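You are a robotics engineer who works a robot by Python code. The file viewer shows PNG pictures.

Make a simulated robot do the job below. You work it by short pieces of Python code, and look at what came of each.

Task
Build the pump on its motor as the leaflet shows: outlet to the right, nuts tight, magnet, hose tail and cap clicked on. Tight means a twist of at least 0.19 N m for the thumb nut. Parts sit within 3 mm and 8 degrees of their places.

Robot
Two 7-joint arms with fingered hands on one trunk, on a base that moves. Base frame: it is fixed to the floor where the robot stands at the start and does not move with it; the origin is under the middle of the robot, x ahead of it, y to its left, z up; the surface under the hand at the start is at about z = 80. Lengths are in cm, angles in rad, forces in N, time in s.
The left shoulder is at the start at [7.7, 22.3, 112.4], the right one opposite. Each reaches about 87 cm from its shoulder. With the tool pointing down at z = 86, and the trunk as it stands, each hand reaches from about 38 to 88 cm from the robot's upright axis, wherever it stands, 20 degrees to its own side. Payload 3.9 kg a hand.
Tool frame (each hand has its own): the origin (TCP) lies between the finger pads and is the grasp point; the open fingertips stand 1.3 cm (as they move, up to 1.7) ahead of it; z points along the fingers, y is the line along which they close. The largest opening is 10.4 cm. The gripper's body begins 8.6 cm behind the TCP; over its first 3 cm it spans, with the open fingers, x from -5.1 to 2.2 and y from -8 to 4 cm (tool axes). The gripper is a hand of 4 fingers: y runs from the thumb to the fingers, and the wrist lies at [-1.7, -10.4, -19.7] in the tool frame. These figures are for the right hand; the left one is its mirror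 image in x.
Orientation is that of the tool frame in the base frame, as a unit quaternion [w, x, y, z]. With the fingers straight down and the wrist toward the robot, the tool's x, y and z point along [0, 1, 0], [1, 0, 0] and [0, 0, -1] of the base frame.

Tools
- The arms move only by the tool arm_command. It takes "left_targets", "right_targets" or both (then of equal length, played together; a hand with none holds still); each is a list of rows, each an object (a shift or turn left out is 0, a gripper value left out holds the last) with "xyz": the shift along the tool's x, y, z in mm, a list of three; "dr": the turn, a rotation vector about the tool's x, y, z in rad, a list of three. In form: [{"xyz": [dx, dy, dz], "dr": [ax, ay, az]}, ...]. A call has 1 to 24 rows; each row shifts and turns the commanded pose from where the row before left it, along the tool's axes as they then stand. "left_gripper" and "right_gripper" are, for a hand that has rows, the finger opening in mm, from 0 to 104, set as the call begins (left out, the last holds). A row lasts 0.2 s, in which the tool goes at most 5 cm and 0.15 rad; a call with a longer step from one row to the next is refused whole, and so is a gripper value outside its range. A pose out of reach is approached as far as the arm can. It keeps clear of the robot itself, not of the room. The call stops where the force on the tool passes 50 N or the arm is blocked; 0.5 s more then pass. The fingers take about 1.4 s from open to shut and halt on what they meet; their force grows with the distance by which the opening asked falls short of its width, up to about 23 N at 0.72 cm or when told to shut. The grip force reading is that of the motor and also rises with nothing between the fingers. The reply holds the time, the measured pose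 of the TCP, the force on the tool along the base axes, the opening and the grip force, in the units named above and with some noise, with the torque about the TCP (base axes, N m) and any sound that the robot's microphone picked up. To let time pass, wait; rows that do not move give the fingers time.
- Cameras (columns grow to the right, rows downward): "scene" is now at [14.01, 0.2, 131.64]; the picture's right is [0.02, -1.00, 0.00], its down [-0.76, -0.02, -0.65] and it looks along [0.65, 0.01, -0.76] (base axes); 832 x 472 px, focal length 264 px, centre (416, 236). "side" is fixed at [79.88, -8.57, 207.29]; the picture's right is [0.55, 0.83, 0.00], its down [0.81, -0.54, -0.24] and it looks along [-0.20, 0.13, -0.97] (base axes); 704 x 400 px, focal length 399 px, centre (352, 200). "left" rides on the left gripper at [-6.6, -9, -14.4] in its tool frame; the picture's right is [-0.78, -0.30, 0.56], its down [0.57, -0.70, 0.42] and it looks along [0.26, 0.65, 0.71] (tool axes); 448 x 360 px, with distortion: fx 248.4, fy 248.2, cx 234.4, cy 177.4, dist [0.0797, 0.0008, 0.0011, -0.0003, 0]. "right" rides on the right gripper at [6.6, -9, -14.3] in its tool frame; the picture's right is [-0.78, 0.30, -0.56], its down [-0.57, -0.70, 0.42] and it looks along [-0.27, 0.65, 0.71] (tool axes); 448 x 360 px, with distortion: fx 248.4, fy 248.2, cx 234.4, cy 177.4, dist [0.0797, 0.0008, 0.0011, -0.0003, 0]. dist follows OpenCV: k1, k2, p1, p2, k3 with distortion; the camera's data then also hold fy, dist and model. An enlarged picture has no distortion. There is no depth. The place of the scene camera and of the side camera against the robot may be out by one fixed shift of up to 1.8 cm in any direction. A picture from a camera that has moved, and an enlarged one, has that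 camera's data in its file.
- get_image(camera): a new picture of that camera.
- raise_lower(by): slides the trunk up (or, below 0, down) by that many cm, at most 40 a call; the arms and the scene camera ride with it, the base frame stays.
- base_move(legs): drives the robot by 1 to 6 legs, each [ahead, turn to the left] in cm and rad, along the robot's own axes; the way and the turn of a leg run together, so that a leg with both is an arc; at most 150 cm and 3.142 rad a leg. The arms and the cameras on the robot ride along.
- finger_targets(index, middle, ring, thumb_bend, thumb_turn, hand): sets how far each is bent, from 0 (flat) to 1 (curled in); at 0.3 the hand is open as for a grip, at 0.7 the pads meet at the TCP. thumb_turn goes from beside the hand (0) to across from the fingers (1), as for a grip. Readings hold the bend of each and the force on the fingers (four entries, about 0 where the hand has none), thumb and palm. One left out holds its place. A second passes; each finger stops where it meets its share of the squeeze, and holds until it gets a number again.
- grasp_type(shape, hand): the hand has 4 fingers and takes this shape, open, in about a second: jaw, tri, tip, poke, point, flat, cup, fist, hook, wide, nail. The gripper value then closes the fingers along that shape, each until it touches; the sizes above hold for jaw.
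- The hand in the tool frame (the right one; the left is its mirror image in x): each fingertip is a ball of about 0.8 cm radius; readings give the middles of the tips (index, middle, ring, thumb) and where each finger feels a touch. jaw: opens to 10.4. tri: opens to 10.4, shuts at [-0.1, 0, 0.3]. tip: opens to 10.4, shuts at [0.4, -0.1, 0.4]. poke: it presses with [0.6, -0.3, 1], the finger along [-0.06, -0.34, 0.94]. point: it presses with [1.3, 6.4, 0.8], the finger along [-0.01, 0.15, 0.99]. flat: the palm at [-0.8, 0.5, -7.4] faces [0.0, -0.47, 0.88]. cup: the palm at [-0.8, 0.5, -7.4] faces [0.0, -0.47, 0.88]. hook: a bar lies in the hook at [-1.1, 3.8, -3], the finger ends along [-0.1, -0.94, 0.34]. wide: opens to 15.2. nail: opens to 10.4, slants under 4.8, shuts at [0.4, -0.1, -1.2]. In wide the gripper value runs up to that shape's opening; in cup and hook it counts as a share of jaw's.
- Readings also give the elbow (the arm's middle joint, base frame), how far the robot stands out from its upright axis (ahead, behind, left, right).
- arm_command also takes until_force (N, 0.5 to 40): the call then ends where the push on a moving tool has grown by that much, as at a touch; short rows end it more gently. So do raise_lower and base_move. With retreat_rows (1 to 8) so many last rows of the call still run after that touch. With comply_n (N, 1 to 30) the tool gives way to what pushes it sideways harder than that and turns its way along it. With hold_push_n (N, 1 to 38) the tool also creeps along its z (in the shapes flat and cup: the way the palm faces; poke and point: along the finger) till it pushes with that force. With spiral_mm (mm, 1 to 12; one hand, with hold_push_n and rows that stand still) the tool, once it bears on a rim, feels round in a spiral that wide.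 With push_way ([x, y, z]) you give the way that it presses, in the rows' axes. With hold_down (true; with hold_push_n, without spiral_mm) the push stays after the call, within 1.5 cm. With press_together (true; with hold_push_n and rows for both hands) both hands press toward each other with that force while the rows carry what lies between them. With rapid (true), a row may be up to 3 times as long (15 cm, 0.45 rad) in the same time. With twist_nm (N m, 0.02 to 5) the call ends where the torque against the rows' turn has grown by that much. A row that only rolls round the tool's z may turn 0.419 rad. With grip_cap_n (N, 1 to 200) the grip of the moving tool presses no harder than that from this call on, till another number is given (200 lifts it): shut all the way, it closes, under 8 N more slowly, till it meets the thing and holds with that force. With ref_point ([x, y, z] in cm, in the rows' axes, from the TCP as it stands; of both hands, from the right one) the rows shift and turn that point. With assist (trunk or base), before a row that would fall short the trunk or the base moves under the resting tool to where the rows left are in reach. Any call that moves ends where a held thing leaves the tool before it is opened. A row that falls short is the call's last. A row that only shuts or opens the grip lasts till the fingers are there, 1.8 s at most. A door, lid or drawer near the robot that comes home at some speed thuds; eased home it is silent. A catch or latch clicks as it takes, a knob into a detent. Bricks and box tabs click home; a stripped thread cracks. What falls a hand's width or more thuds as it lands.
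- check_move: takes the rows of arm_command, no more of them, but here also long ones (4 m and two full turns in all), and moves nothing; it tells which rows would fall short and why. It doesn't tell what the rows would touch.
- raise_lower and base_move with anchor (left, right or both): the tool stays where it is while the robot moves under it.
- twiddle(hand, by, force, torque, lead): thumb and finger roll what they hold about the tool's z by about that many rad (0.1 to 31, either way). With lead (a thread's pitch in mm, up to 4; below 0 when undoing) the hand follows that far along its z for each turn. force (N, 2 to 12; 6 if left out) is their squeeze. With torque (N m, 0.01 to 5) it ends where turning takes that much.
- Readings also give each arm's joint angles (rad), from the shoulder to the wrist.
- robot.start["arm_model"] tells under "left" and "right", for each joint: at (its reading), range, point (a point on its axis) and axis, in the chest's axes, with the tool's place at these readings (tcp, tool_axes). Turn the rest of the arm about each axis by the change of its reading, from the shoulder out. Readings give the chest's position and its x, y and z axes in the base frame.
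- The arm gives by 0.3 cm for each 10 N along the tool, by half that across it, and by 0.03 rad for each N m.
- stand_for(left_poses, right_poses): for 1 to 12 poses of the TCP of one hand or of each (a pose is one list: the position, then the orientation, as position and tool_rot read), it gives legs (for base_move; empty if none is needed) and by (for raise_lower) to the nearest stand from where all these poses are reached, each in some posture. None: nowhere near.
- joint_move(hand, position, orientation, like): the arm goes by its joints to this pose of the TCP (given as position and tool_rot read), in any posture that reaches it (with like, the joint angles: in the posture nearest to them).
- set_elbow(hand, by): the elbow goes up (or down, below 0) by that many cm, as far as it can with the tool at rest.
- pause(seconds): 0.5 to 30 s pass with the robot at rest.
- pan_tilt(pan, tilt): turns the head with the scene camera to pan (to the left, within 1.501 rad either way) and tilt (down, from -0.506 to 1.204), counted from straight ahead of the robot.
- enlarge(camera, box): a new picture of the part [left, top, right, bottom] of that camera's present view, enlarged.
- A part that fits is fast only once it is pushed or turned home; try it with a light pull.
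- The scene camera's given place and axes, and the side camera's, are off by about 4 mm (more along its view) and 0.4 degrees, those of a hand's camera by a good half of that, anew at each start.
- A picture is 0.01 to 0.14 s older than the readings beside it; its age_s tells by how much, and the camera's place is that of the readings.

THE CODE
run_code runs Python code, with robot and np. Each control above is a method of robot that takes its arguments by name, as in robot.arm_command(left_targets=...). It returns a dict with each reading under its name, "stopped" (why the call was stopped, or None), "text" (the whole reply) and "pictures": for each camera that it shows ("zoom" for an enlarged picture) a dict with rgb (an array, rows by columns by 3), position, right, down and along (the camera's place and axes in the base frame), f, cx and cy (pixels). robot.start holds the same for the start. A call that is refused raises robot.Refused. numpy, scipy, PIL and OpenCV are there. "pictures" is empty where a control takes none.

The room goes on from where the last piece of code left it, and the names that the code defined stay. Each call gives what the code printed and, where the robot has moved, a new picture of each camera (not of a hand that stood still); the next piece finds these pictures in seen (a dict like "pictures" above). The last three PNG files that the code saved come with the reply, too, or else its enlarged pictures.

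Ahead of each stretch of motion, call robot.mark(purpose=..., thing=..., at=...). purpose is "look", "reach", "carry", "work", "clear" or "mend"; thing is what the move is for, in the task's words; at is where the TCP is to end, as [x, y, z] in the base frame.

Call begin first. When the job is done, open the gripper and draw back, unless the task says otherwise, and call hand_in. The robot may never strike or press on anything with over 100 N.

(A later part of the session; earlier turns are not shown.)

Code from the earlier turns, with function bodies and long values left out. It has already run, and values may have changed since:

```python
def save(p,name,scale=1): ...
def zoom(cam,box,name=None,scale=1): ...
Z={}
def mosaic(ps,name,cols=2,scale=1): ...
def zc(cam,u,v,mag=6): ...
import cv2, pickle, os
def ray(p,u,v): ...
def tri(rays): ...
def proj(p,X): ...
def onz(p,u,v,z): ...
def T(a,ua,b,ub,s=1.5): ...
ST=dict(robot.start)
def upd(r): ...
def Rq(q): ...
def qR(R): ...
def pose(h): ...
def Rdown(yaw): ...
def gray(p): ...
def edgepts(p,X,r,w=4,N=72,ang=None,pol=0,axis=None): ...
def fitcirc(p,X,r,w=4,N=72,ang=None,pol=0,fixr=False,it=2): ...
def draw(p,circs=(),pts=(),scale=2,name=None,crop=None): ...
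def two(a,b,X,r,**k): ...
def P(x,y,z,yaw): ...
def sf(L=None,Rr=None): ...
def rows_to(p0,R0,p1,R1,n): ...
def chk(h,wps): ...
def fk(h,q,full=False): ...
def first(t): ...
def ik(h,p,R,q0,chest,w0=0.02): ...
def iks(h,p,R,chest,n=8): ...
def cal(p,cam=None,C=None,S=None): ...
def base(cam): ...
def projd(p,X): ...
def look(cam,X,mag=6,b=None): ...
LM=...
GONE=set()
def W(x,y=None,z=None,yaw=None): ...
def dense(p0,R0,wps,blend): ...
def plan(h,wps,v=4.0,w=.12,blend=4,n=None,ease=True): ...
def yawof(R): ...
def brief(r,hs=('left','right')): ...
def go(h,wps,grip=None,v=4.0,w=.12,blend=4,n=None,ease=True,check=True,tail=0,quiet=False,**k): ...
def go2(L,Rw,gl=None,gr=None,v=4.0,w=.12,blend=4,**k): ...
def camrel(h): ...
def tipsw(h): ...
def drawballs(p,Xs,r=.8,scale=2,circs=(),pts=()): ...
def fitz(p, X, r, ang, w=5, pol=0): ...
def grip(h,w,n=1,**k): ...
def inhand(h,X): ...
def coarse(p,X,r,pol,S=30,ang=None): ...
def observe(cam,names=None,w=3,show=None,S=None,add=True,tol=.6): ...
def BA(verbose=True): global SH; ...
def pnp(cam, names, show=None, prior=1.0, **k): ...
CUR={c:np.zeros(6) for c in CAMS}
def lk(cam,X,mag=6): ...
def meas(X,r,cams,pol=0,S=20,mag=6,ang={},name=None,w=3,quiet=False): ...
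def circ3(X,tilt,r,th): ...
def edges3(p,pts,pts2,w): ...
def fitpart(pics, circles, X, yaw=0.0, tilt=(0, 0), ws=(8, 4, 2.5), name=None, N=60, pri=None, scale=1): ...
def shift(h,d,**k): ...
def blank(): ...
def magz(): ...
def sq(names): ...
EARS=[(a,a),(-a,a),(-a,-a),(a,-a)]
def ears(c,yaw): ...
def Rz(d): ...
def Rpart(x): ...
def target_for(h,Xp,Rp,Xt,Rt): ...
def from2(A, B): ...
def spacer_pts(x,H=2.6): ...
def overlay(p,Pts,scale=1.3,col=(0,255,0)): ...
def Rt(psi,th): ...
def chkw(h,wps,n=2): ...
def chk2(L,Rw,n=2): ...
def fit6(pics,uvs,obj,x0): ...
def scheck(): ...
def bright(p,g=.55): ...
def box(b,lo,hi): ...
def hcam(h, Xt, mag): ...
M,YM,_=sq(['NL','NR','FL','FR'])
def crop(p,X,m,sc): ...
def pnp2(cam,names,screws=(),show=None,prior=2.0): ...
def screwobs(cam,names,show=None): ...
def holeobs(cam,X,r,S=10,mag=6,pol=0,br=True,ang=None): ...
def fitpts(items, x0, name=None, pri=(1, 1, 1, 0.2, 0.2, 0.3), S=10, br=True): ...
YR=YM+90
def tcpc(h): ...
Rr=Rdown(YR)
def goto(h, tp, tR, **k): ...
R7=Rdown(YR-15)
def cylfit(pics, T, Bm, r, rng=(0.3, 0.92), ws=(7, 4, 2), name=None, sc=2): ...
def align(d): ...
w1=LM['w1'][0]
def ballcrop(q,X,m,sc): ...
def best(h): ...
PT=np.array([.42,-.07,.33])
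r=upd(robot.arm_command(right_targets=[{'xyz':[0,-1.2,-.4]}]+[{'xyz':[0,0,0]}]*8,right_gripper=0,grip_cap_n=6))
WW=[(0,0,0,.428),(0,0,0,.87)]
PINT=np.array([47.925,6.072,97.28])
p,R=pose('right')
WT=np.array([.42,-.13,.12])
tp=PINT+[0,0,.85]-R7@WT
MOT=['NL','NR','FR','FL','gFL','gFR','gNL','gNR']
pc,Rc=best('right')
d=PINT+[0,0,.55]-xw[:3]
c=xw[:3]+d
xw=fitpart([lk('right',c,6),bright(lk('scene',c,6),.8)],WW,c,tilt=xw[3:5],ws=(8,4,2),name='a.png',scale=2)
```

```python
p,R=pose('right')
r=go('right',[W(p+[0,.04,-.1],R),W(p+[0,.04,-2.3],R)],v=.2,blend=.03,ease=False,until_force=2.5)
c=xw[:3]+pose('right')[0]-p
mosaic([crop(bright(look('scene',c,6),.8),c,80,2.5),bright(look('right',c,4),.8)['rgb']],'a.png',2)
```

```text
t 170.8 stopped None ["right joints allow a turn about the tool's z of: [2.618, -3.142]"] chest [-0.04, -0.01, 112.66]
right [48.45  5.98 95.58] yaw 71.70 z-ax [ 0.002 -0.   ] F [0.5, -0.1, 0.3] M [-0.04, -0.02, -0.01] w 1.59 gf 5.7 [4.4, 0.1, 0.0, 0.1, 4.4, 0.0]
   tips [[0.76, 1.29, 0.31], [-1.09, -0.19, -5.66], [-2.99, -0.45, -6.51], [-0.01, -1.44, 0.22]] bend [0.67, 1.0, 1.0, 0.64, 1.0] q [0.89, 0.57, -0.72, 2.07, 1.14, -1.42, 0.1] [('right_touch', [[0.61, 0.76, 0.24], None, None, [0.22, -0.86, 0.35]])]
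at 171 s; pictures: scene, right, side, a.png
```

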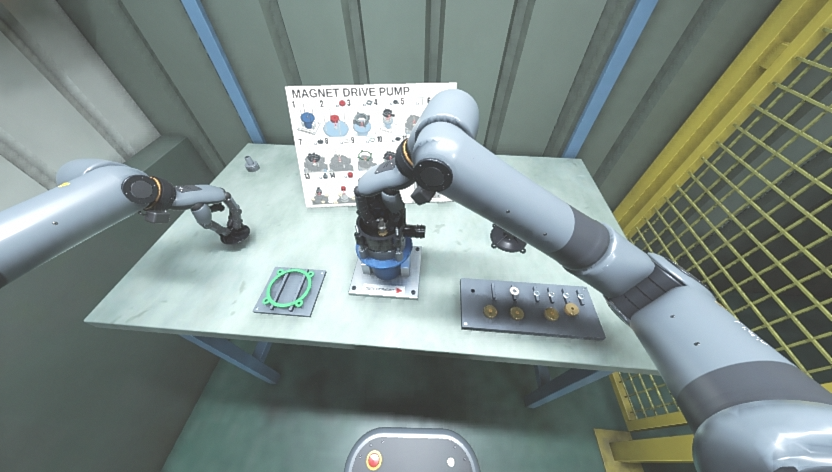

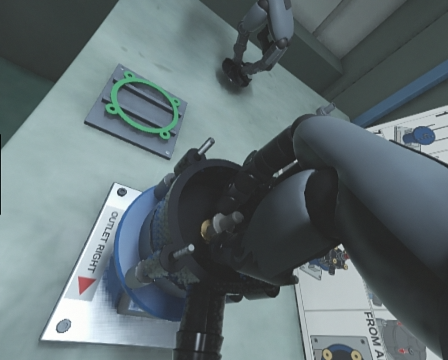

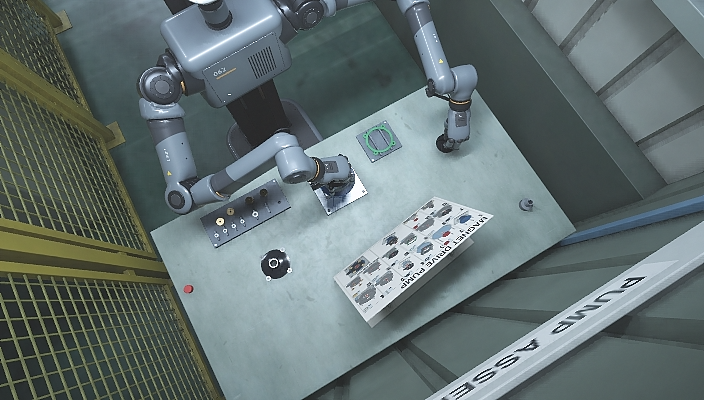

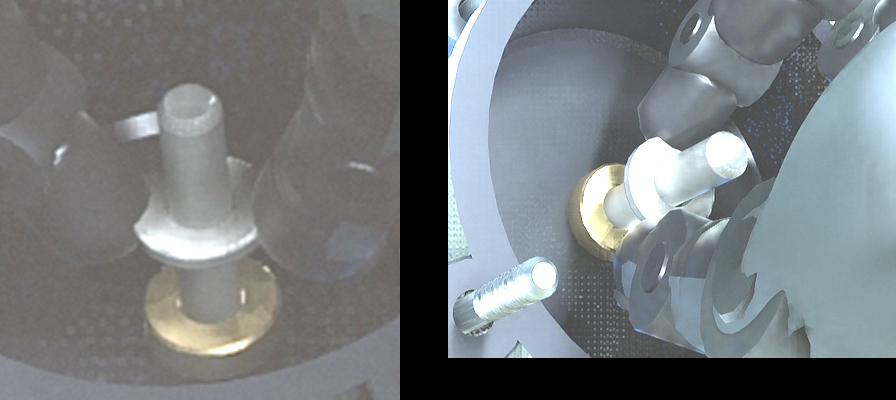

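```python
p,R=pose('right');w2=LM['w2'][0]
robot.mark(purpose='clear',thing='white washer',at=(p+[0,0,6]).tolist())
grip('right',28)
tp=w2+[0,0,-.15]-Rr@PT
pl,Rl=pose('left');RL7=Rdown(YM-75);tl=np.array([PINT[0],PINT[1],101.2])-RL7@[.05,-.15,0]
robot.mark(purpose='carry',thing='impeller',at=[tl[0],tl[1],96.6])
go2([W(pl+[0,-2,10],Rl),W(52,26,105,-55),W(tl+[0,0,3.5],RL7),W(tl,RL7)],[W(p+[0,0,7],R),W(tp[0]+1,tp[1]+3,101,YR),W(tp+[0,0,9],Rr),W(tp+[0,0,2.6],Rr)],blend=[2.5,6,2.5],v=3.2)
pnp2('left',['NL','NR','FR','FL','n1','n2','cov'])
pc,Rc=best('left');c=pc+Rc@[.05,-.15,0]
mosaic([crop(bright(look('scene',c+[0,0,-3.5],6),.8),c+[0,0,-3.5],200,1.3),cv2.resize(bright(lk('left',c+[0,0,-2],2),.8)['rgb'],None,fx=1.45,fy=1.45)],'a.png',2)
```

```text
t 172.3 stopped None ["right joints allow a turn about the tool's z of: [2.618, -3.142]"] chest [-0.04, -0.0, 112.66]
right [48.44  5.98 95.59] yaw 71.70 z-ax [ 0.002 -0.   ] F [0.6, -0.7, 0.9] M [0.0, 0.04, -0.01] w 2.92 gf 0.0 [0.5, 0.0, 0.0, 0.1, 0.4, 0.1]
   tips [[0.87, 1.97, 0.4], [-1.1, -0.46, -4.67], [-2.99, -0.7, -5.39], [0.03, -2.19, 0.21]] bend [0.61, 0.93, 0.95, 0.59, 1.0] q [0.89, 0.57, -0.72, 2.07, 1.14, -1.42, 0.1] [('right_mean force', [-0.2, 0.2, 0.02]), ('right_touch', [[1.0, 3.84, -1.0], None, None, [0.0, -3.77, -1.01]])]
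t 176.4 stopped None ["left joints allow a turn about the tool's z of: [2.967, -3.491]", "right joints allow a turn about the tool's z of: [2.094, -2.967]"] chest [-0.04, -0.03, 112.72]
left [ 47.9    6.   101.39] yaw -78.64 z-ax [-0.004 -0.004] F [-1.1, -0.6, -1.0] M [0.02, -0.02, 0.01] w 0.68 gf 12.8 [5.6, 8.3, 0.0, 0.0, 10.8, 0.1]
   tips [[-0.81, 1.17, 0.38], [1.15, 0.83, 0.39], [2.97, -0.48, -6.44], [-0.04, -1.38, 0.27]] bend [0.68, 0.7, 1.0, 0.65, 1.0] q [0.93, 1.05, -0.56, 2.18, 1.68, -1.33, -0.15] [('left_touch', [[-0.41, 0.69, 0.39], [0.73, 0.38, 0.4], None, [-0.02, -0.84, 0.32]])]
right [ 42.21 -20.79  85.57] yaw 86.33 z-ax [ 0.002 -0.002] F [-0.3, -0.8, -0.3] M [0.0, -0.03, -0.03] w 2.67 gf 0.1 [0.1, 0.0, 0.0, 0.0, 0.0, 0.0]
   tips [[0.91, 2.14, 0.43], [-1.12, -0.45, -4.59], [-2.99, -0.7, -5.39], [0.02, -2.34, 0.36]] bend [0.59, 0.93, 0.95, 0.6, 1.0] q [0.09, 0.88, -0.06, 2.26, 1.51, -1.56, -0.76] []
pnp ['NL', 'n1', 'n2', 'cov'] d [-0.016  0.032 -0.051] [-0.8  0.1 -0.1] res sig 0.44
at 176 s; pictures: scene, right, left, side, a.png
```

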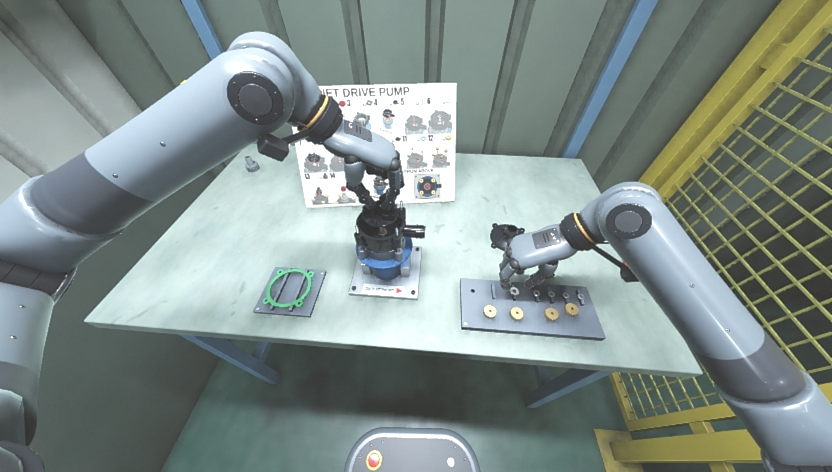

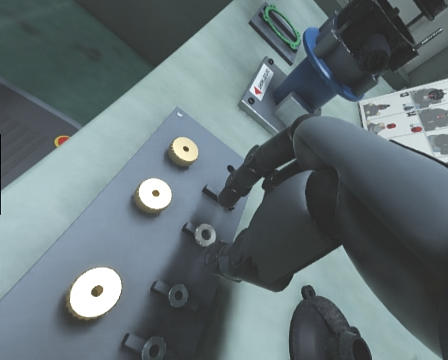

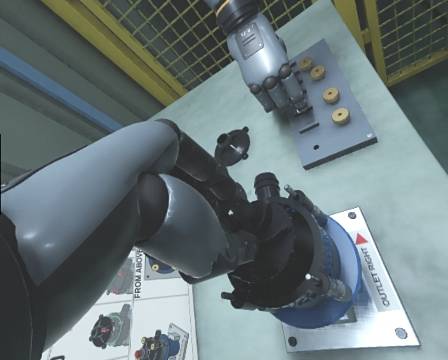

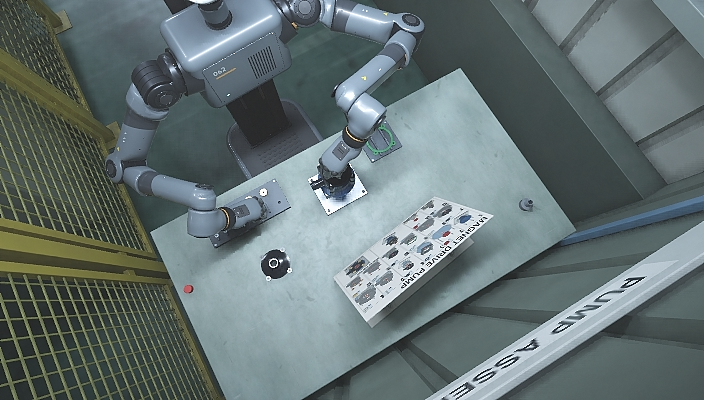

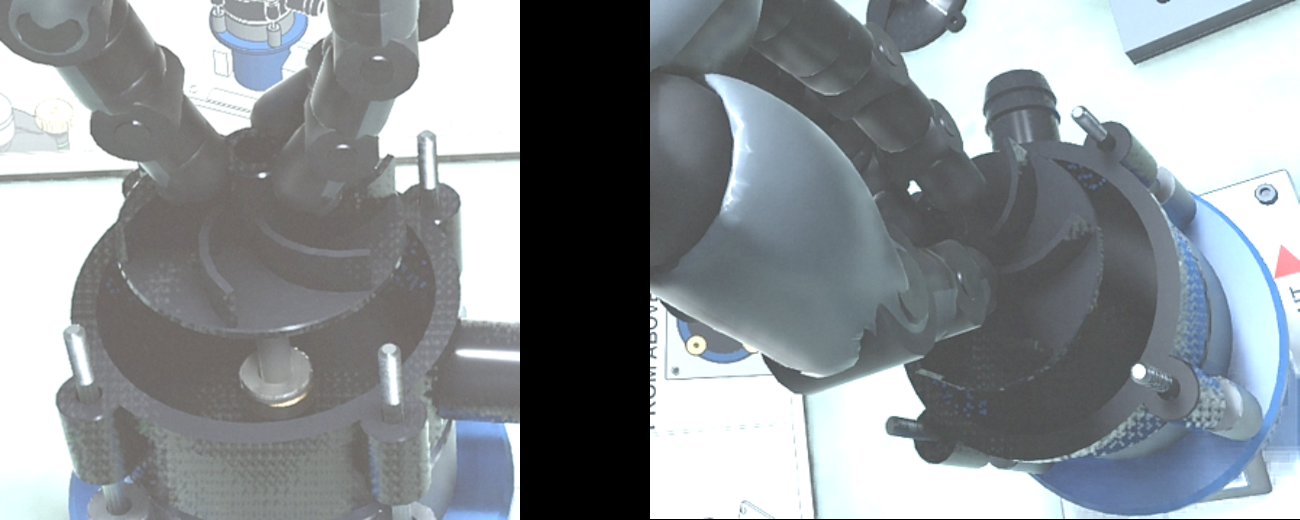

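```python
def avg(cam,X,mag,n=4,lo=None,hi=None):
    ps=[lk(cam,X,mag) for i in range(n)];im=np.mean([p['rgb'].astype(float) for p in ps],0);q=dict(ps[0])
    H,W_=im.shape[:2];sub=im[H//4:3*H//4,W_//2-H//4:W_//2+H//4];lo=np.percentile(sub,1)-2 if lo is None else lo;hi=np.percentile(sub,75)+35 if hi is None else hi
    q['rgb']=(255*np.clip((im-lo)/(hi-lo),0,1)**.8).astype(np.uint8);return q
Q1=avg('scene',c+[0,0,-1.5],6);Q2=avg('left',c+[0,0,-1.5],2.5)
IM=[(0,0,0,.44),(0,0,-2.47,3.33)]
xi=fitpart([Q1,Q2],IM,c,ws=(10,6,4,2),name='a.png',scale=2)
print(xi[:3]+Rpart(xi)@[0,0,-2.7]-PINT)
```

```text
fit X [ 47.831   5.889 101.285] tilt deg [ 1.75 -0.54] yaw -13.92 inl 199/295 sd [0.01 0.01 0.01 0.19 0.21 2.48]
[-0.068 -0.101  1.306]
at 176 s; pictures: a.png
```

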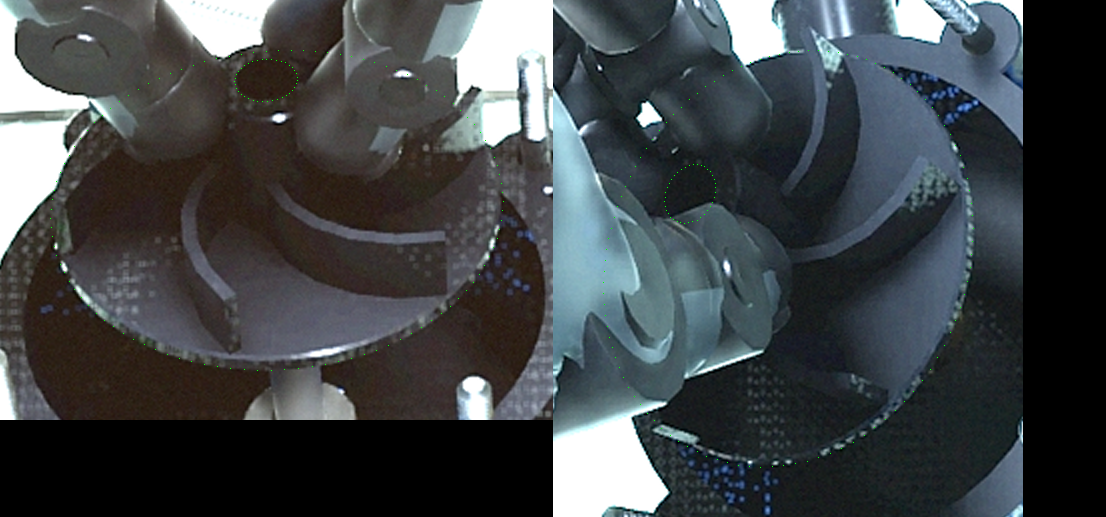

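```python
ax=np.array([47.91,6.065])
x_=xi.copy();x_[5]=0
tp,tR=target_for('left',x_[:3],Rpart(x_),[ax[0],ax[1],PINT[2]+2.7+.35],np.eye(3))
go('left',[W(tp,tR)],v=.5,w=.02,quiet=True)
pnp2('left',['NL','NR','n1','n2','cov'])
c=np.array([ax[0],ax[1],PINT[2]+3.05])
Q1=avg('scene',c+[0,0,-1.5],6);Q2=avg('left',c+[0,0,-1.5],2.5)
xi=fitpart([Q1,Q2],IM,c,ws=(8,4,2),name='a.png',scale=1.3)
print(xi[:3]+Rpart(xi)@[0,0,-2.7]-PINT)
```

```text
pnp ['NL', 'n1', 'n2', 'cov'] d [-0.004 -0.092 -0.028] [-0.4  0.1 -0.8] res sig 0.5
fit X [ 47.974   6.027 100.489] tilt deg [0.56 0.42] yaw -27.13 inl 206/296 sd [0.01 0.01 0.01 0.18 0.22 0.57]
[ 0.03  -0.019  0.51 ]
at 178 s; pictures: scene, left, side, a.png
```

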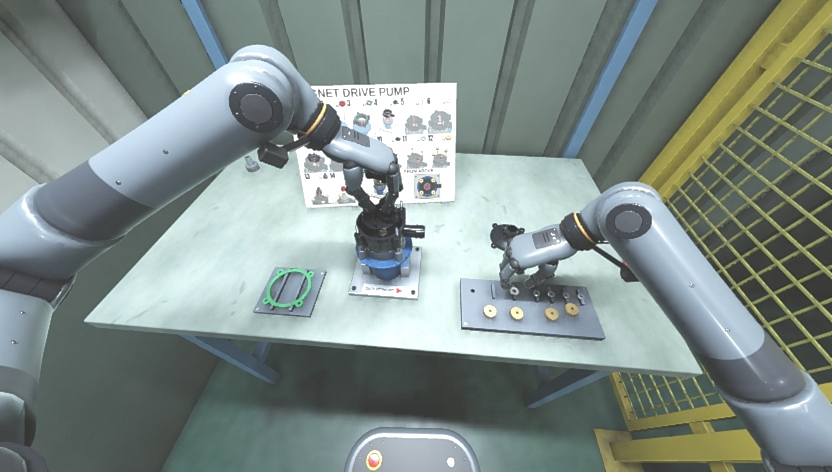

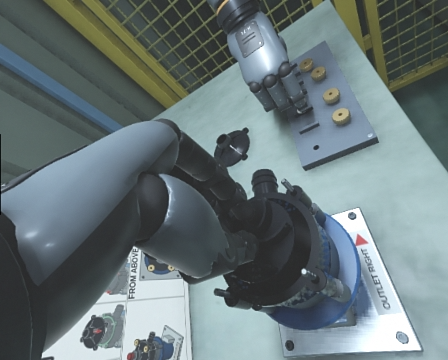

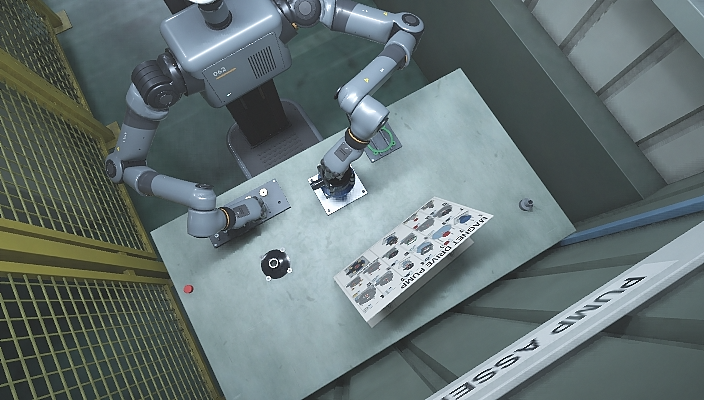

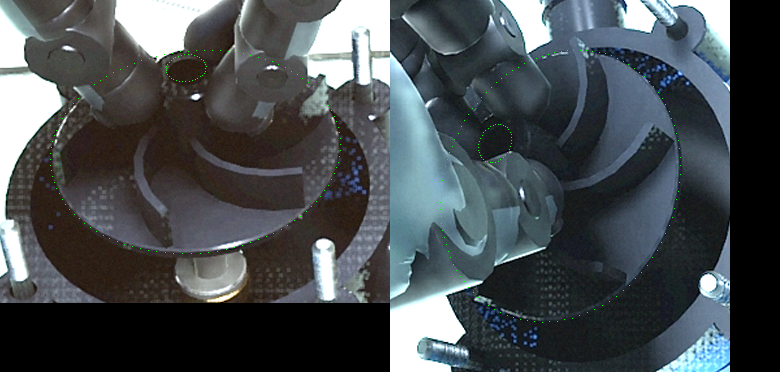

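```python
p,R=pose('left')
r=go('left',[W(p+[-.04,.02,-.2],R),W(p+[-.06,.02,-4.1],R)],v=.2,blend=.03,ease=False,until_force=2.5)
c=xi[:3]+pose('left')[0]-p;print(c)
CUR['left']=np.zeros(6)
mosaic([crop(avg('scene',c,6,2),c,150,1.5),avg('left',c,3,2)['rgb']],'a.png',2)
```

```text
t 179.9 stopped stopped in row 9 (left hand): the held thing left the tool; the commanded pose is now the measured one ["left joints allow a turn about the tool's z of: [2.967, -3.491]", 'stopped in row 9 (left hand): the held thing left the tool; the commanded pose is now the measured one'] chest [-0.05, -0.03, 112.72]
left [47.84  6.23 99.17] yaw -78.51 z-ax [-0.013 -0.031] F [1.0, 0.7, -0.8] M [0.01, -0.03, 0.02] w 0.0 gf 2.9 [0.0, 0.0, 0.0, 0.1, 0.0, 0.0]
   tips [[-0.7, 0.51, 0.45], [1.13, 0.45, 0.38], [2.93, -0.68, -5.4], [0.0, -0.84, 0.31]] bend [0.7, 0.71, 0.95, 0.7, 1.0] q [0.86, 1.06, -0.57, 2.19, 1.66, -1.28, -0.18] []
[47.854  6.117 99.189]
at 180 s; pictures: scene, left, side, a.png
```

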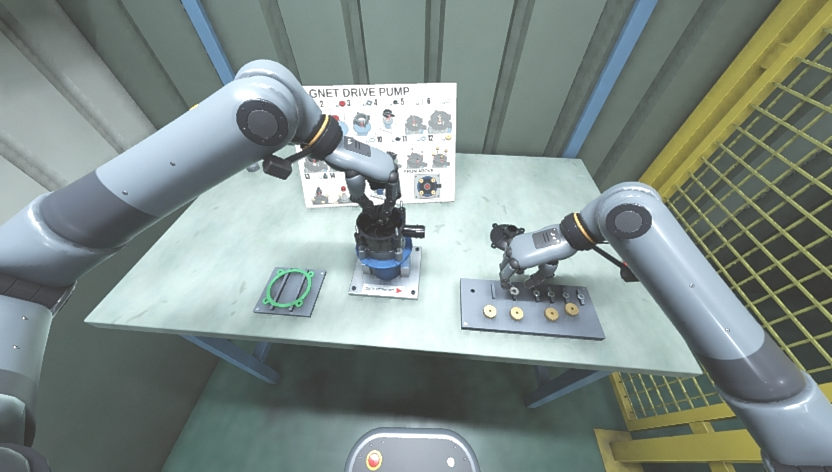

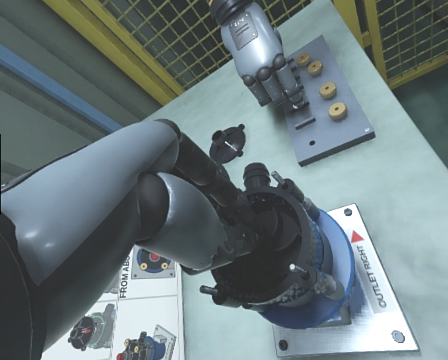

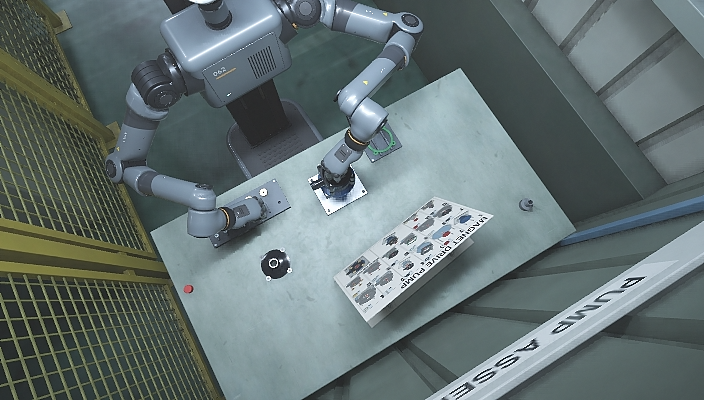

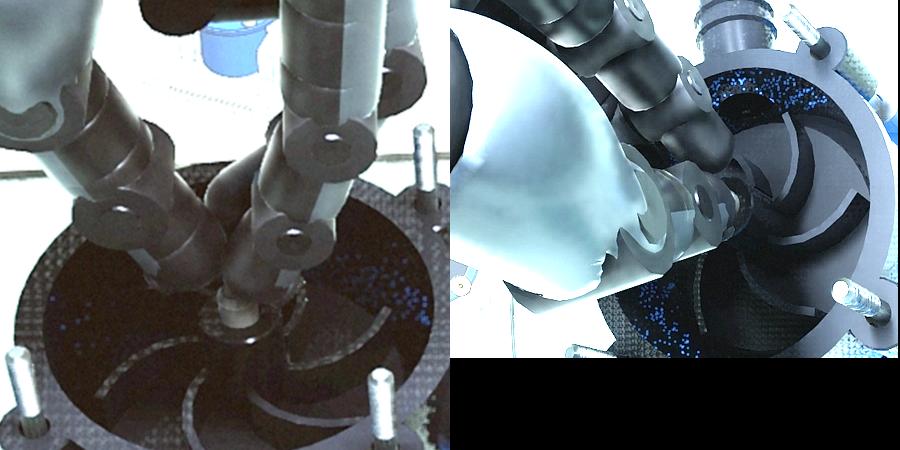

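```python
pnp2('right',['n1','n2','n3','n4','w2','s1','s2'])
G,YG,_=sq(['gFL','gFR','gNL','gNR']);print(G,YG)
pl,Rl=pose('left');RG=Rdown(YG-90)
tp=w2+[0,0,-.18]-Rr@PT; pc,Rc=best('right');p,R=pose('right')
robot.mark(purpose='reach',thing='white washer',at=tp.tolist())
go2([W(pl+[0,0,5.5],Rl),W(G+[1,-1,21],RG),W(G+[0,0,10],RG),W(G+[0,0,4],RG)],[W(p+tp-pc,Rr@Rc.T@R)],gl=104,blend=[2,6,3],v=3.5,grip_cap_n=6)
pnp2('right',['n1','n2','n3','n4','s1','s2']);pc,Rc=tcpc('right');print('washer mid in tool',Rc.T@(w2+[0,0,-.15]-pc),inhand('right',w2+[0,0,-.15]))
c=np.array([47.91,6.06,96.7])
Q1=avg('scene',c+[0,0,-1],6,3);Q2=avg('side',c+[0,0,-1],6,3)
xi=fitpart([Q1,Q2],[(0,0,0,.85),(0,0,-2.47,3.33)],c,ws=(6,4,2),name='a.png',scale=1.6)
PINT=meas([47.92,6.06,97.16],.39,['side','scene'],S=6,mag=6,name='b.png')+[0,0,.12]
```

```text
pnp ['n1', 'n2', 'n3', 'w2', 's1', 's2'] d [-0.036 -0.079  0.019] [-1.3  0.6  0.7] res sig 2.65
[42.141 26.443 82.063] -3.6237140172605367
t 183.0 stopped None ["left joints allow a turn about the tool's z of: [2.618, -1.047]", "right joints allow a turn about the tool's z of: [2.618, -2.967]"] chest [-0.09, -0.02, 112.69]
left [42.31 26.59 85.92] yaw -93.67 z-ax [ 0.002 -0.002] F [0.3, -0.5, 0.5] M [-0.01, 0.0, -0.03] w 9.65 gf 0.0 [0.0, 0.0, 0.1, 0.0, 0.0, 0.1]
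   tips [[-1.23, 5.92, 0.31], [1.09, 5.93, 0.38], [2.93, -0.68, -5.4], [-0.02, -6.01, 0.06]] bend [0.3, 0.3, 0.95, 0.35, 0.98] q [0.11, 1.31, -0.12, 2.14, 1.9, -1.35, -1.05] []
right [ 42.06 -20.9   83.07] yaw 86.33 z-ax [ 0.002 -0.002] F [-0.9, -0.3, 0.7] M [0.03, -0.01, 0.0] w 2.67 gf 0.1 [0.1, 0.0, 0.0, 0.0, 0.1, 0.0]
   tips [[0.91, 2.14, 0.43], [-1.12, -0.45, -4.59], [-2.99, -0.7, -5.39], [0.02, -2.34, 0.36]] bend [0.59, 0.93, 0.95, 0.6, 1.0] q [0.06, 0.87, -0.1, 2.24, 1.46, -1.52, -0.81] []
pnp ['n1', 'n2', 'n3', 's1'] d [-0.097 -0.12  -0.011] [0.1 0.7 2.1] res sig 2.58
washer mid in tool [ 0.299 -0.11   0.344] [ 0.418 -0.11   0.328]
fit X [47.919  6.073 96.599] tilt deg [ 0.36 -1.61] yaw -29.00 inl 213/323 sd [0.01 0.01 0.01 0.2  0.18 0.87]
   side [47.94  6.09 97.16] r 0.386 rms 0.10 n 72
   scene [47.915  6.087 97.16 ] r 0.410 rms 0.37 n 61
  -> [47.934  6.092 97.14 ] gap [0.001 0.001]
at 187 s; pictures: scene, right, left, side, a.png, b.png
```

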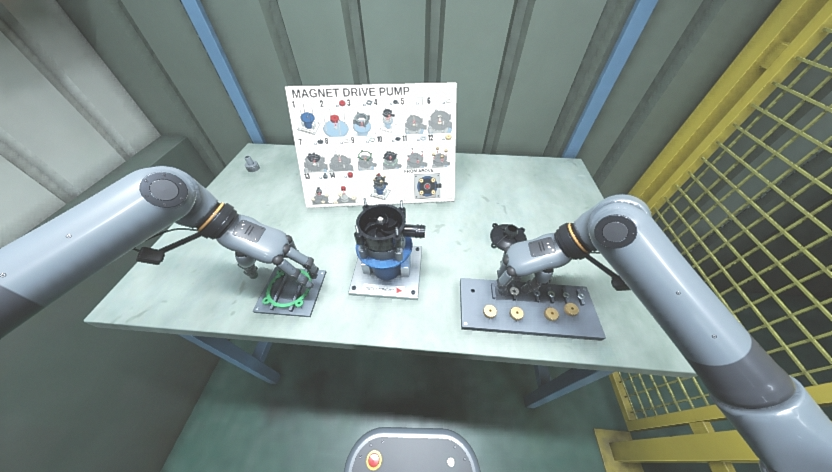

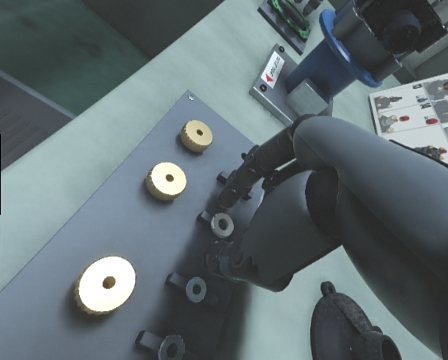

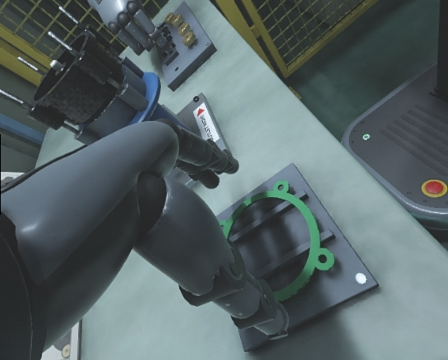

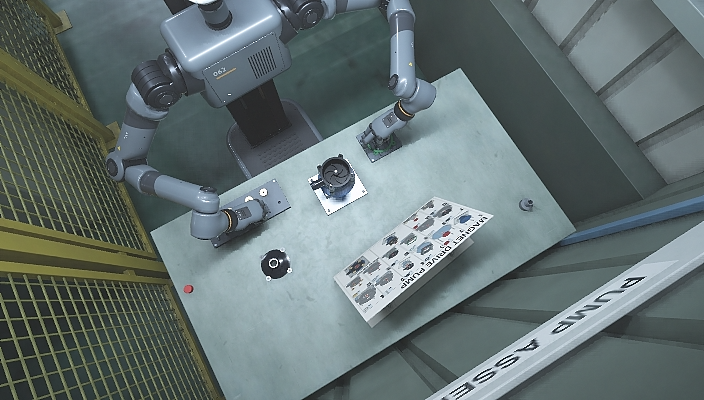

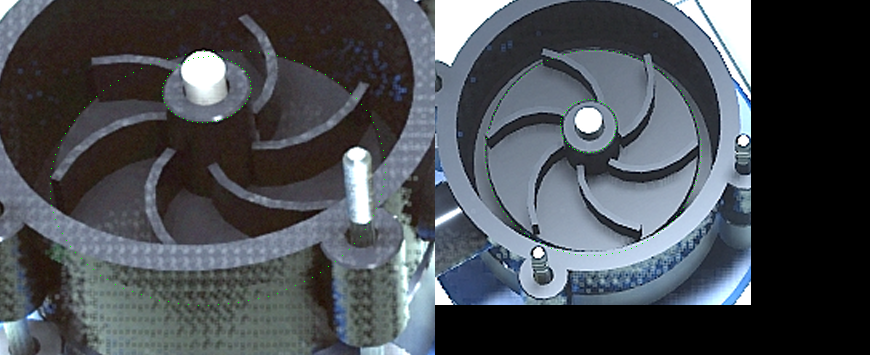

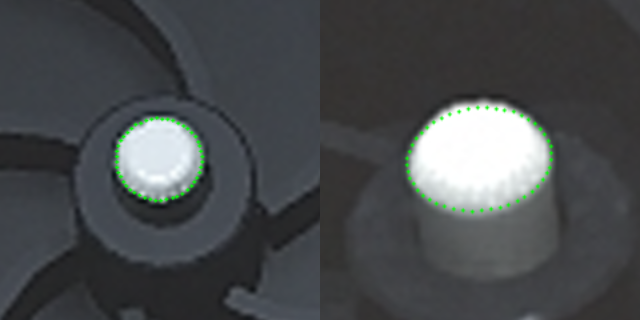

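```python
GONE.add('w2');GONE.add('bush')
r=upd(robot.arm_command(right_targets=[{'xyz':[0,-.3,.2]}]+[{'xyz':[0,0,0]}]*8,right_gripper=0,grip_cap_n=6));brief(r,['right'])
assert ST['right_finger_force']>3 and ST['right_grip_width']>1.2
p,R=pose('right');tp=PINT+[0,0,.8]-R7@WT+[.15,0,0]
robot.mark(purpose='carry',thing='white washer',at=[tp[0],tp[1],97])
go('right',[W(p+[0,0,5],R),W(p+[2,6,18],R),W([tp[0],tp[1],102.5],R7),W(tp,R7)],blend=[2,6,2],v=3.2)
pnp2('right',MOT)
pc,Rc=best('right');c=pc+Rc@WT
xw=fitpart([lk('right',c,6),bright(lk('scene',c,6),.8)],WW,c,ws=(14,8,4,2),name='a.png',scale=2);print(xw[:3]-PINT)
```

```text
t 190.9 stopped None ["right joints allow a turn about the tool's z of: [2.618, -2.967]"] chest [-0.09, -0.03, 112.69]
right [ 42.13 -20.87  83.  ] yaw 86.33 z-ax [ 0.002 -0.002] F [-0.2, 0.1, 0.2] M [-0.02, 0.01, -0.02] w 1.03 gf 6.1 [6.4, 0.0, 0.0, 0.0, 6.3, 0.1]
   tips [[0.85, 1.15, 0.37], [-1.15, -0.33, -5.66], [-3.04, -0.52, -6.43], [-0.1, -1.46, 0.33]] bend [0.66, 1.0, 1.0, 0.66, 1.0] q [0.06, 0.87, -0.1, 2.24, 1.46, -1.52, -0.81] [('right_mean force', [0.17, 0.0, 0.35]), ('right_touch', [[0.61, 0.67, 0.39], None, None, [0.13, -0.84, 0.27]])]
Traceback (most recent call last):
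  File "code88", line 3, in <module>
    assert ST['right_finger_force']>3 and ST['right_grip_width']>1.2
           ^^^^^^^^^^^^^^^^^^^^^^^^^^^^^^^^^^^^^^^^^^^^^^^^^^^^^^^^^
AssertionError
at 191 s; pictures: scene, right, side
```

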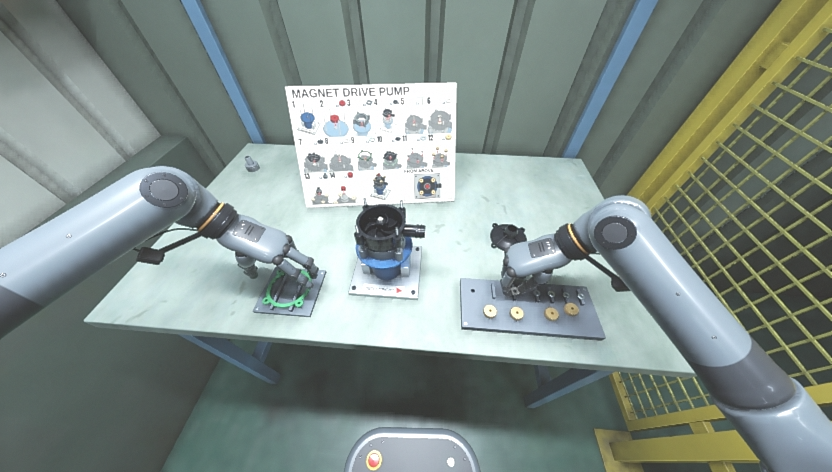

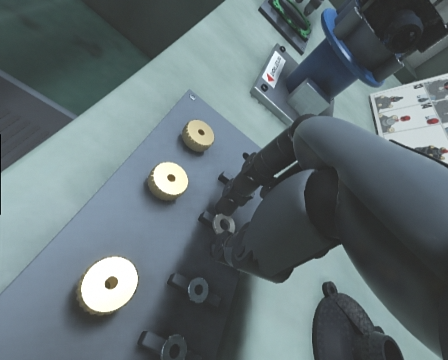

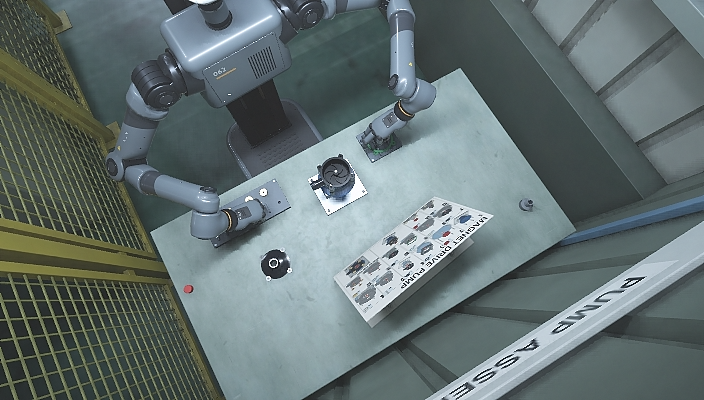

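```python
p,R=pose('right');tp=PINT+[0,0,.8]-R7@WT+[.15,0,0]
robot.mark(purpose='carry',thing='white washer',at=[tp[0],tp[1],97])
go('right',[W(p+[0,0,5],R),W(p+[2,6,18],R),W([tp[0],tp[1],102.5],R7),W(tp,R7)],blend=[2,6,2],v=3.2)
pnp2('right',MOT)
pc,Rc=best('right');c=pc+Rc@WT
xw=fitpart([lk('right',c,6),bright(lk('scene',c,6),.8)],WW,c,ws=(14,8,4,2),name='a.png',scale=2);print(xw[:3]-PINT)
```

```text
t 194.9 stopped None ["right joints allow a turn about the tool's z of: [2.967, -3.142]"] chest [-0.18, 0.11, 112.68]
right [48.58  5.88 98.46] yaw 71.47 z-ax [-0.006  0.001] F [-0.6, -0.1, -0.1] M [-0.03, 0.0, -0.03] w 1.03 gf 5.9 [6.4, 0.0, 0.0, 0.0, 6.4, 0.0]
   tips [[0.85, 1.15, 0.37], [-1.15, -0.33, -5.66], [-2.99, -0.46, -6.39], [-0.1, -1.46, 0.33]] bend [0.66, 1.0, 1.0, 0.66, 1.0] q [0.94, 0.56, -0.68, 2.07, 1.18, -1.47, 0.13] [('right_touch', [[0.55, 0.7, 0.39], None, None, [0.17, -0.94, 0.31]])]
pnp ['NL', 'NR', 'FR', 'gFR', 'gNL', 'gNR'] d [ 0.083 -0.146 -0.079] [-4.7  0.4 -3.5] res sig 1.24
fit X [48.01   5.864 98.303] tilt deg [-3.56 -3.15] yaw 0.92 inl 107/175 sd [ 0.02  0.01  0.02  0.85  0.7  34.42]
[ 0.076 -0.227  1.043]
at 198 s; pictures: scene, right, side, a.png
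```

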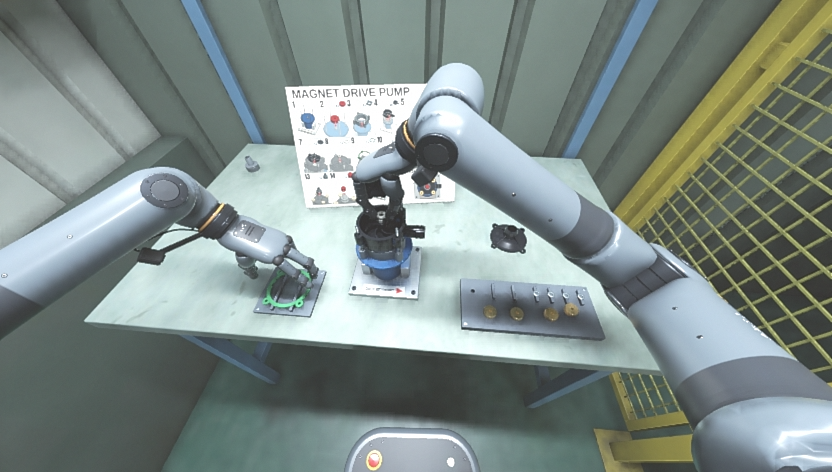

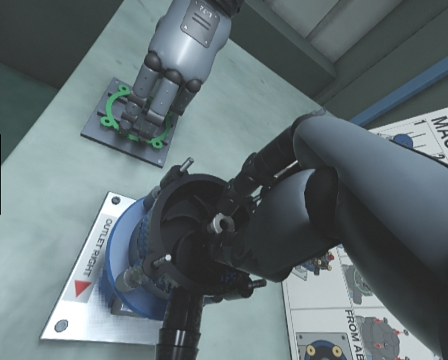

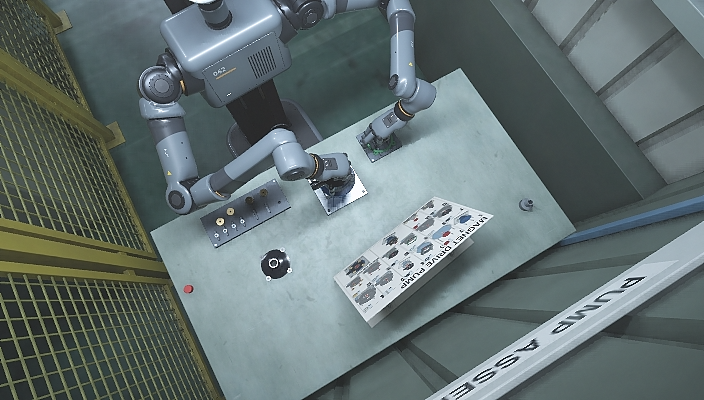

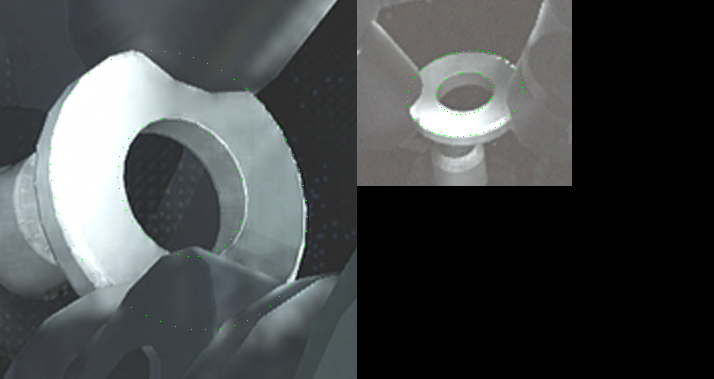

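```python
d=PINT+[0,0,.55]-xw[:3]
shift('right',d,v=.5,quiet=True)
pnp2('right',MOT)
c=xw[:3]+d
xw=fitpart([lk('right',c,6),bright(lk('scene',c,6),.8)],WW,c,tilt=xw[3:5],ws=(8,4,2));e=xw[:3]-PINT;print(e)
assert np.hypot(*e[:2])<.17
p,R=pose('right');e[2]=0
r=go('right',[W(p-e+[0,0,-.1],R),W(p-e+[0,0,96.93-xw[2]],R)],v=.12,blend=.03,ease=False,until_force=2.0)
c=xw[:3]+pose('right')[0]-p
mosaic([crop(bright(look('scene',c,6),.8),c,80,2.5),bright(look('right',c,4),.8)['rgb']],'a.png',2)
```

```text
pnp ['NL', 'NR', 'FR', 'gFR', 'gNL', 'gNR'] d [ 0.015 -0.102 -0.006] [-3.1 -0.2 -1.3] res sig 1.14
fit X [47.98   6.17  97.753] tilt deg [-4.82 -2.16] yaw 0.06 inl 119/173 sd [ 0.02  0.01  0.02  0.9   0.89 34.18]
[0.045 0.078 0.493]
t 206.2 stopped None ["right joints allow a turn about the tool's z of: [2.967, -3.142]"] chest [-0.2, 0.08, 112.68]
right [48.45  6.15 97.16] yaw 71.47 z-ax [-0.004  0.003] F [0.5, -0.3, 0.7] M [-0.01, 0.01, 0.02] w 1.04 gf 5.8 [6.3, 0.0, 0.0, 0.0, 6.6, 0.1]
   tips [[0.85, 1.15, 0.37], [-1.15, -0.33, -5.66], [-2.99, -0.46, -6.39], [0.02, -1.35, 0.35]] bend [0.66, 1.0, 1.0, 0.66, 1.0] q [0.91, 0.56, -0.7, 2.07, 1.15, -1.45, 0.12] [('right_touch', [[0.57, 0.68, 0.36], None, None, [0.19, -0.85, 0.31]])]
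at 207 s; pictures: scene, right, side, a.png
```

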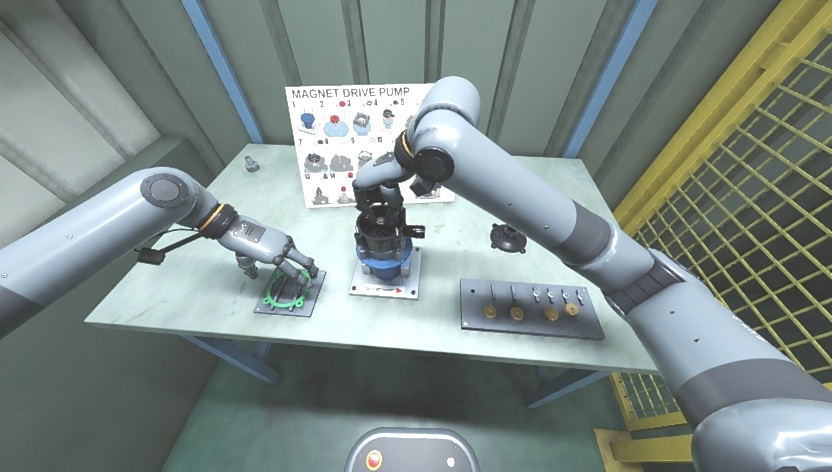

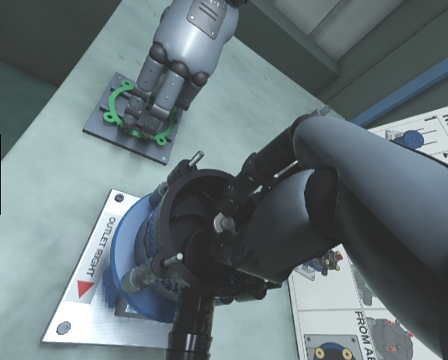

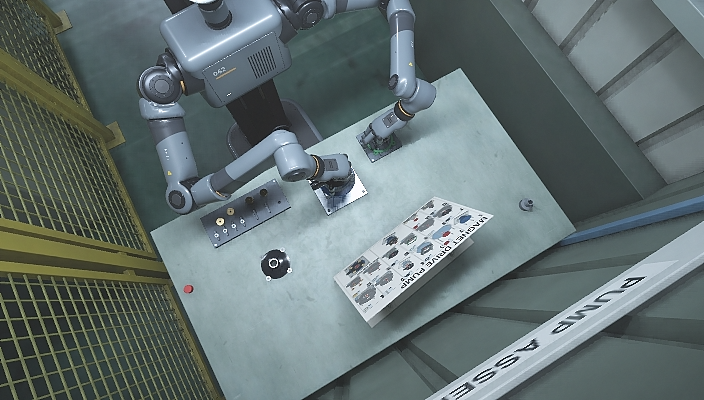

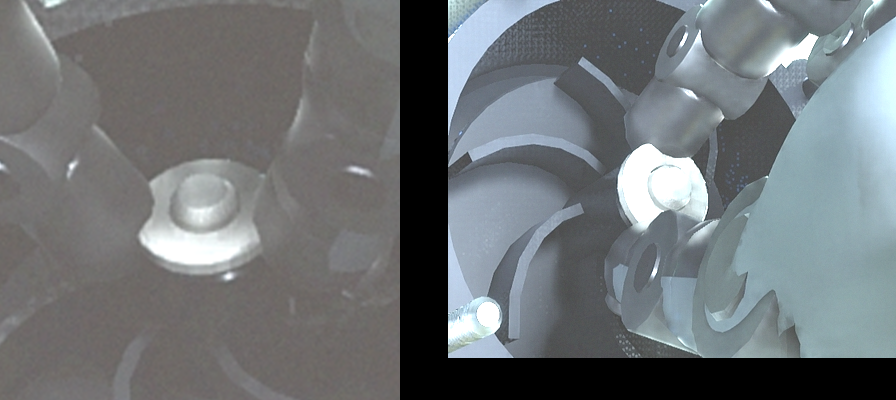

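```python
p,R=pose('right');cv=LM['cov'][0]
robot.mark(purpose='clear',thing='white washer',at=(p+[0,0,6]).tolist())
grip('right',27)
robot.mark(purpose='reach',thing='cover',at=cv.tolist())
go('right',[W(p+[0,0,7],R),W(55,-15,102,66),W(cv+[0,0,12],Rdown(63))],blend=[2.5,6],v=3.5,quiet=True)
c=np.array([47.92,6.07,96.9])
print('washer2',meas(c,.87,['side','scene'],S=6,mag=6))
pnp2('left',['gFL','gFR','gNL','gNR','n1','n2'])
q=lk('left',G+[-4,0,0],4)
print('gasket r',fitcirc(q,G,4.53,w=4,ang=(140,220))['r'],'bottom',fitz(q,G+[0,0,-.2],4.55,(160,200),w=3))
Zl,Zm=cal(Z['sc_left'],'scene'),cal(Z['si_left'],'side')
print('plate top',tri([ray(Zl,997/1.5,636/1.5),ray(Zm,119/1.5,311/1.5)])[0],'rail top',tri([ray(Zl,846/1.5,592/1.5),ray(Zm,211/1.5,263/1.5)])[0])
Pc1,Pc2=bright(cal(Z['sc_cover'],'scene')),bright(cal(Z['si_cover'],'side'),.9)
CV=[(x,y,0,.296) for x,y in EARS]
xc=fitpart([Pc1,Pc2],CV,[cv[0],cv[1],80.55],yaw=-11.9,ws=(5,3,2));print(cv-xc[:3])
mosaic([q['rgb'],crop(draw(Pc1,[(cv,1.09),(cv,1.3),(cv+[0,0,-.6],1.5),(cv+[0,0,-1.6],1.3),(xc[:3],4.5)],scale=1) if False else Pc1,cv+[0,0,-1.5],130,2)],'a.png',2)
```

```text
t 208.2 stopped None ["right joints allow a turn about the tool's z of: [2.967, -3.142]"] chest [-0.19, 0.08, 112.68]
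right [48.46  6.14 97.13] yaw 71.47 z-ax [-0.004  0.003] F [-0.4, -0.6, 0.1] M [0.0, -0.01, -0.01] w 2.62 gf 0.0 [0.0, 0.0, 0.1, 0.2, 0.0, 0.0]
   tips [[0.9, 2.11, 0.56], [-1.08, -0.32, -4.56], [-3.03, -0.67, -5.46], [0.05, -2.28, 0.27]] bend [0.6, 0.93, 0.95, 0.59, 1.0] q [0.91, 0.56, -0.7, 2.07, 1.15, -1.45, 0.12] [('right_mean force', [0.01, 0.05, 0.15])]
   side [47.962  6.064 96.9  ] r 0.889 rms 0.09 n 72
   scene [47.873  6.053 96.9  ] r 0.902 rms 0.12 n 72
  -> [47.942  6.07  96.828] gap [0.004 0.004]
washer2 [47.942  6.07  96.828]
pnp ['gNL', 'gNR', 'n1', 'n2'] d [-0.052  0.01   0.06 ] [0.2 1.  1.5] res sig 0.31
gasket r 4.546643997845959 bottom (np.float64(81.88), np.float64(0.158))
plate top [36.367 20.764 80.652] rail top [37.046 24.667 81.732]
fit X [ 58.244 -23.862  80.69 ] tilt deg [-0.1   0.07] yaw -12.31 inl 232/256 sd [0.01 0.01 0.02 0.19 0.18 0.12]
[-0.003  0.004  3.219]
at 214 s; pictures: scene, right, side, a.png
```

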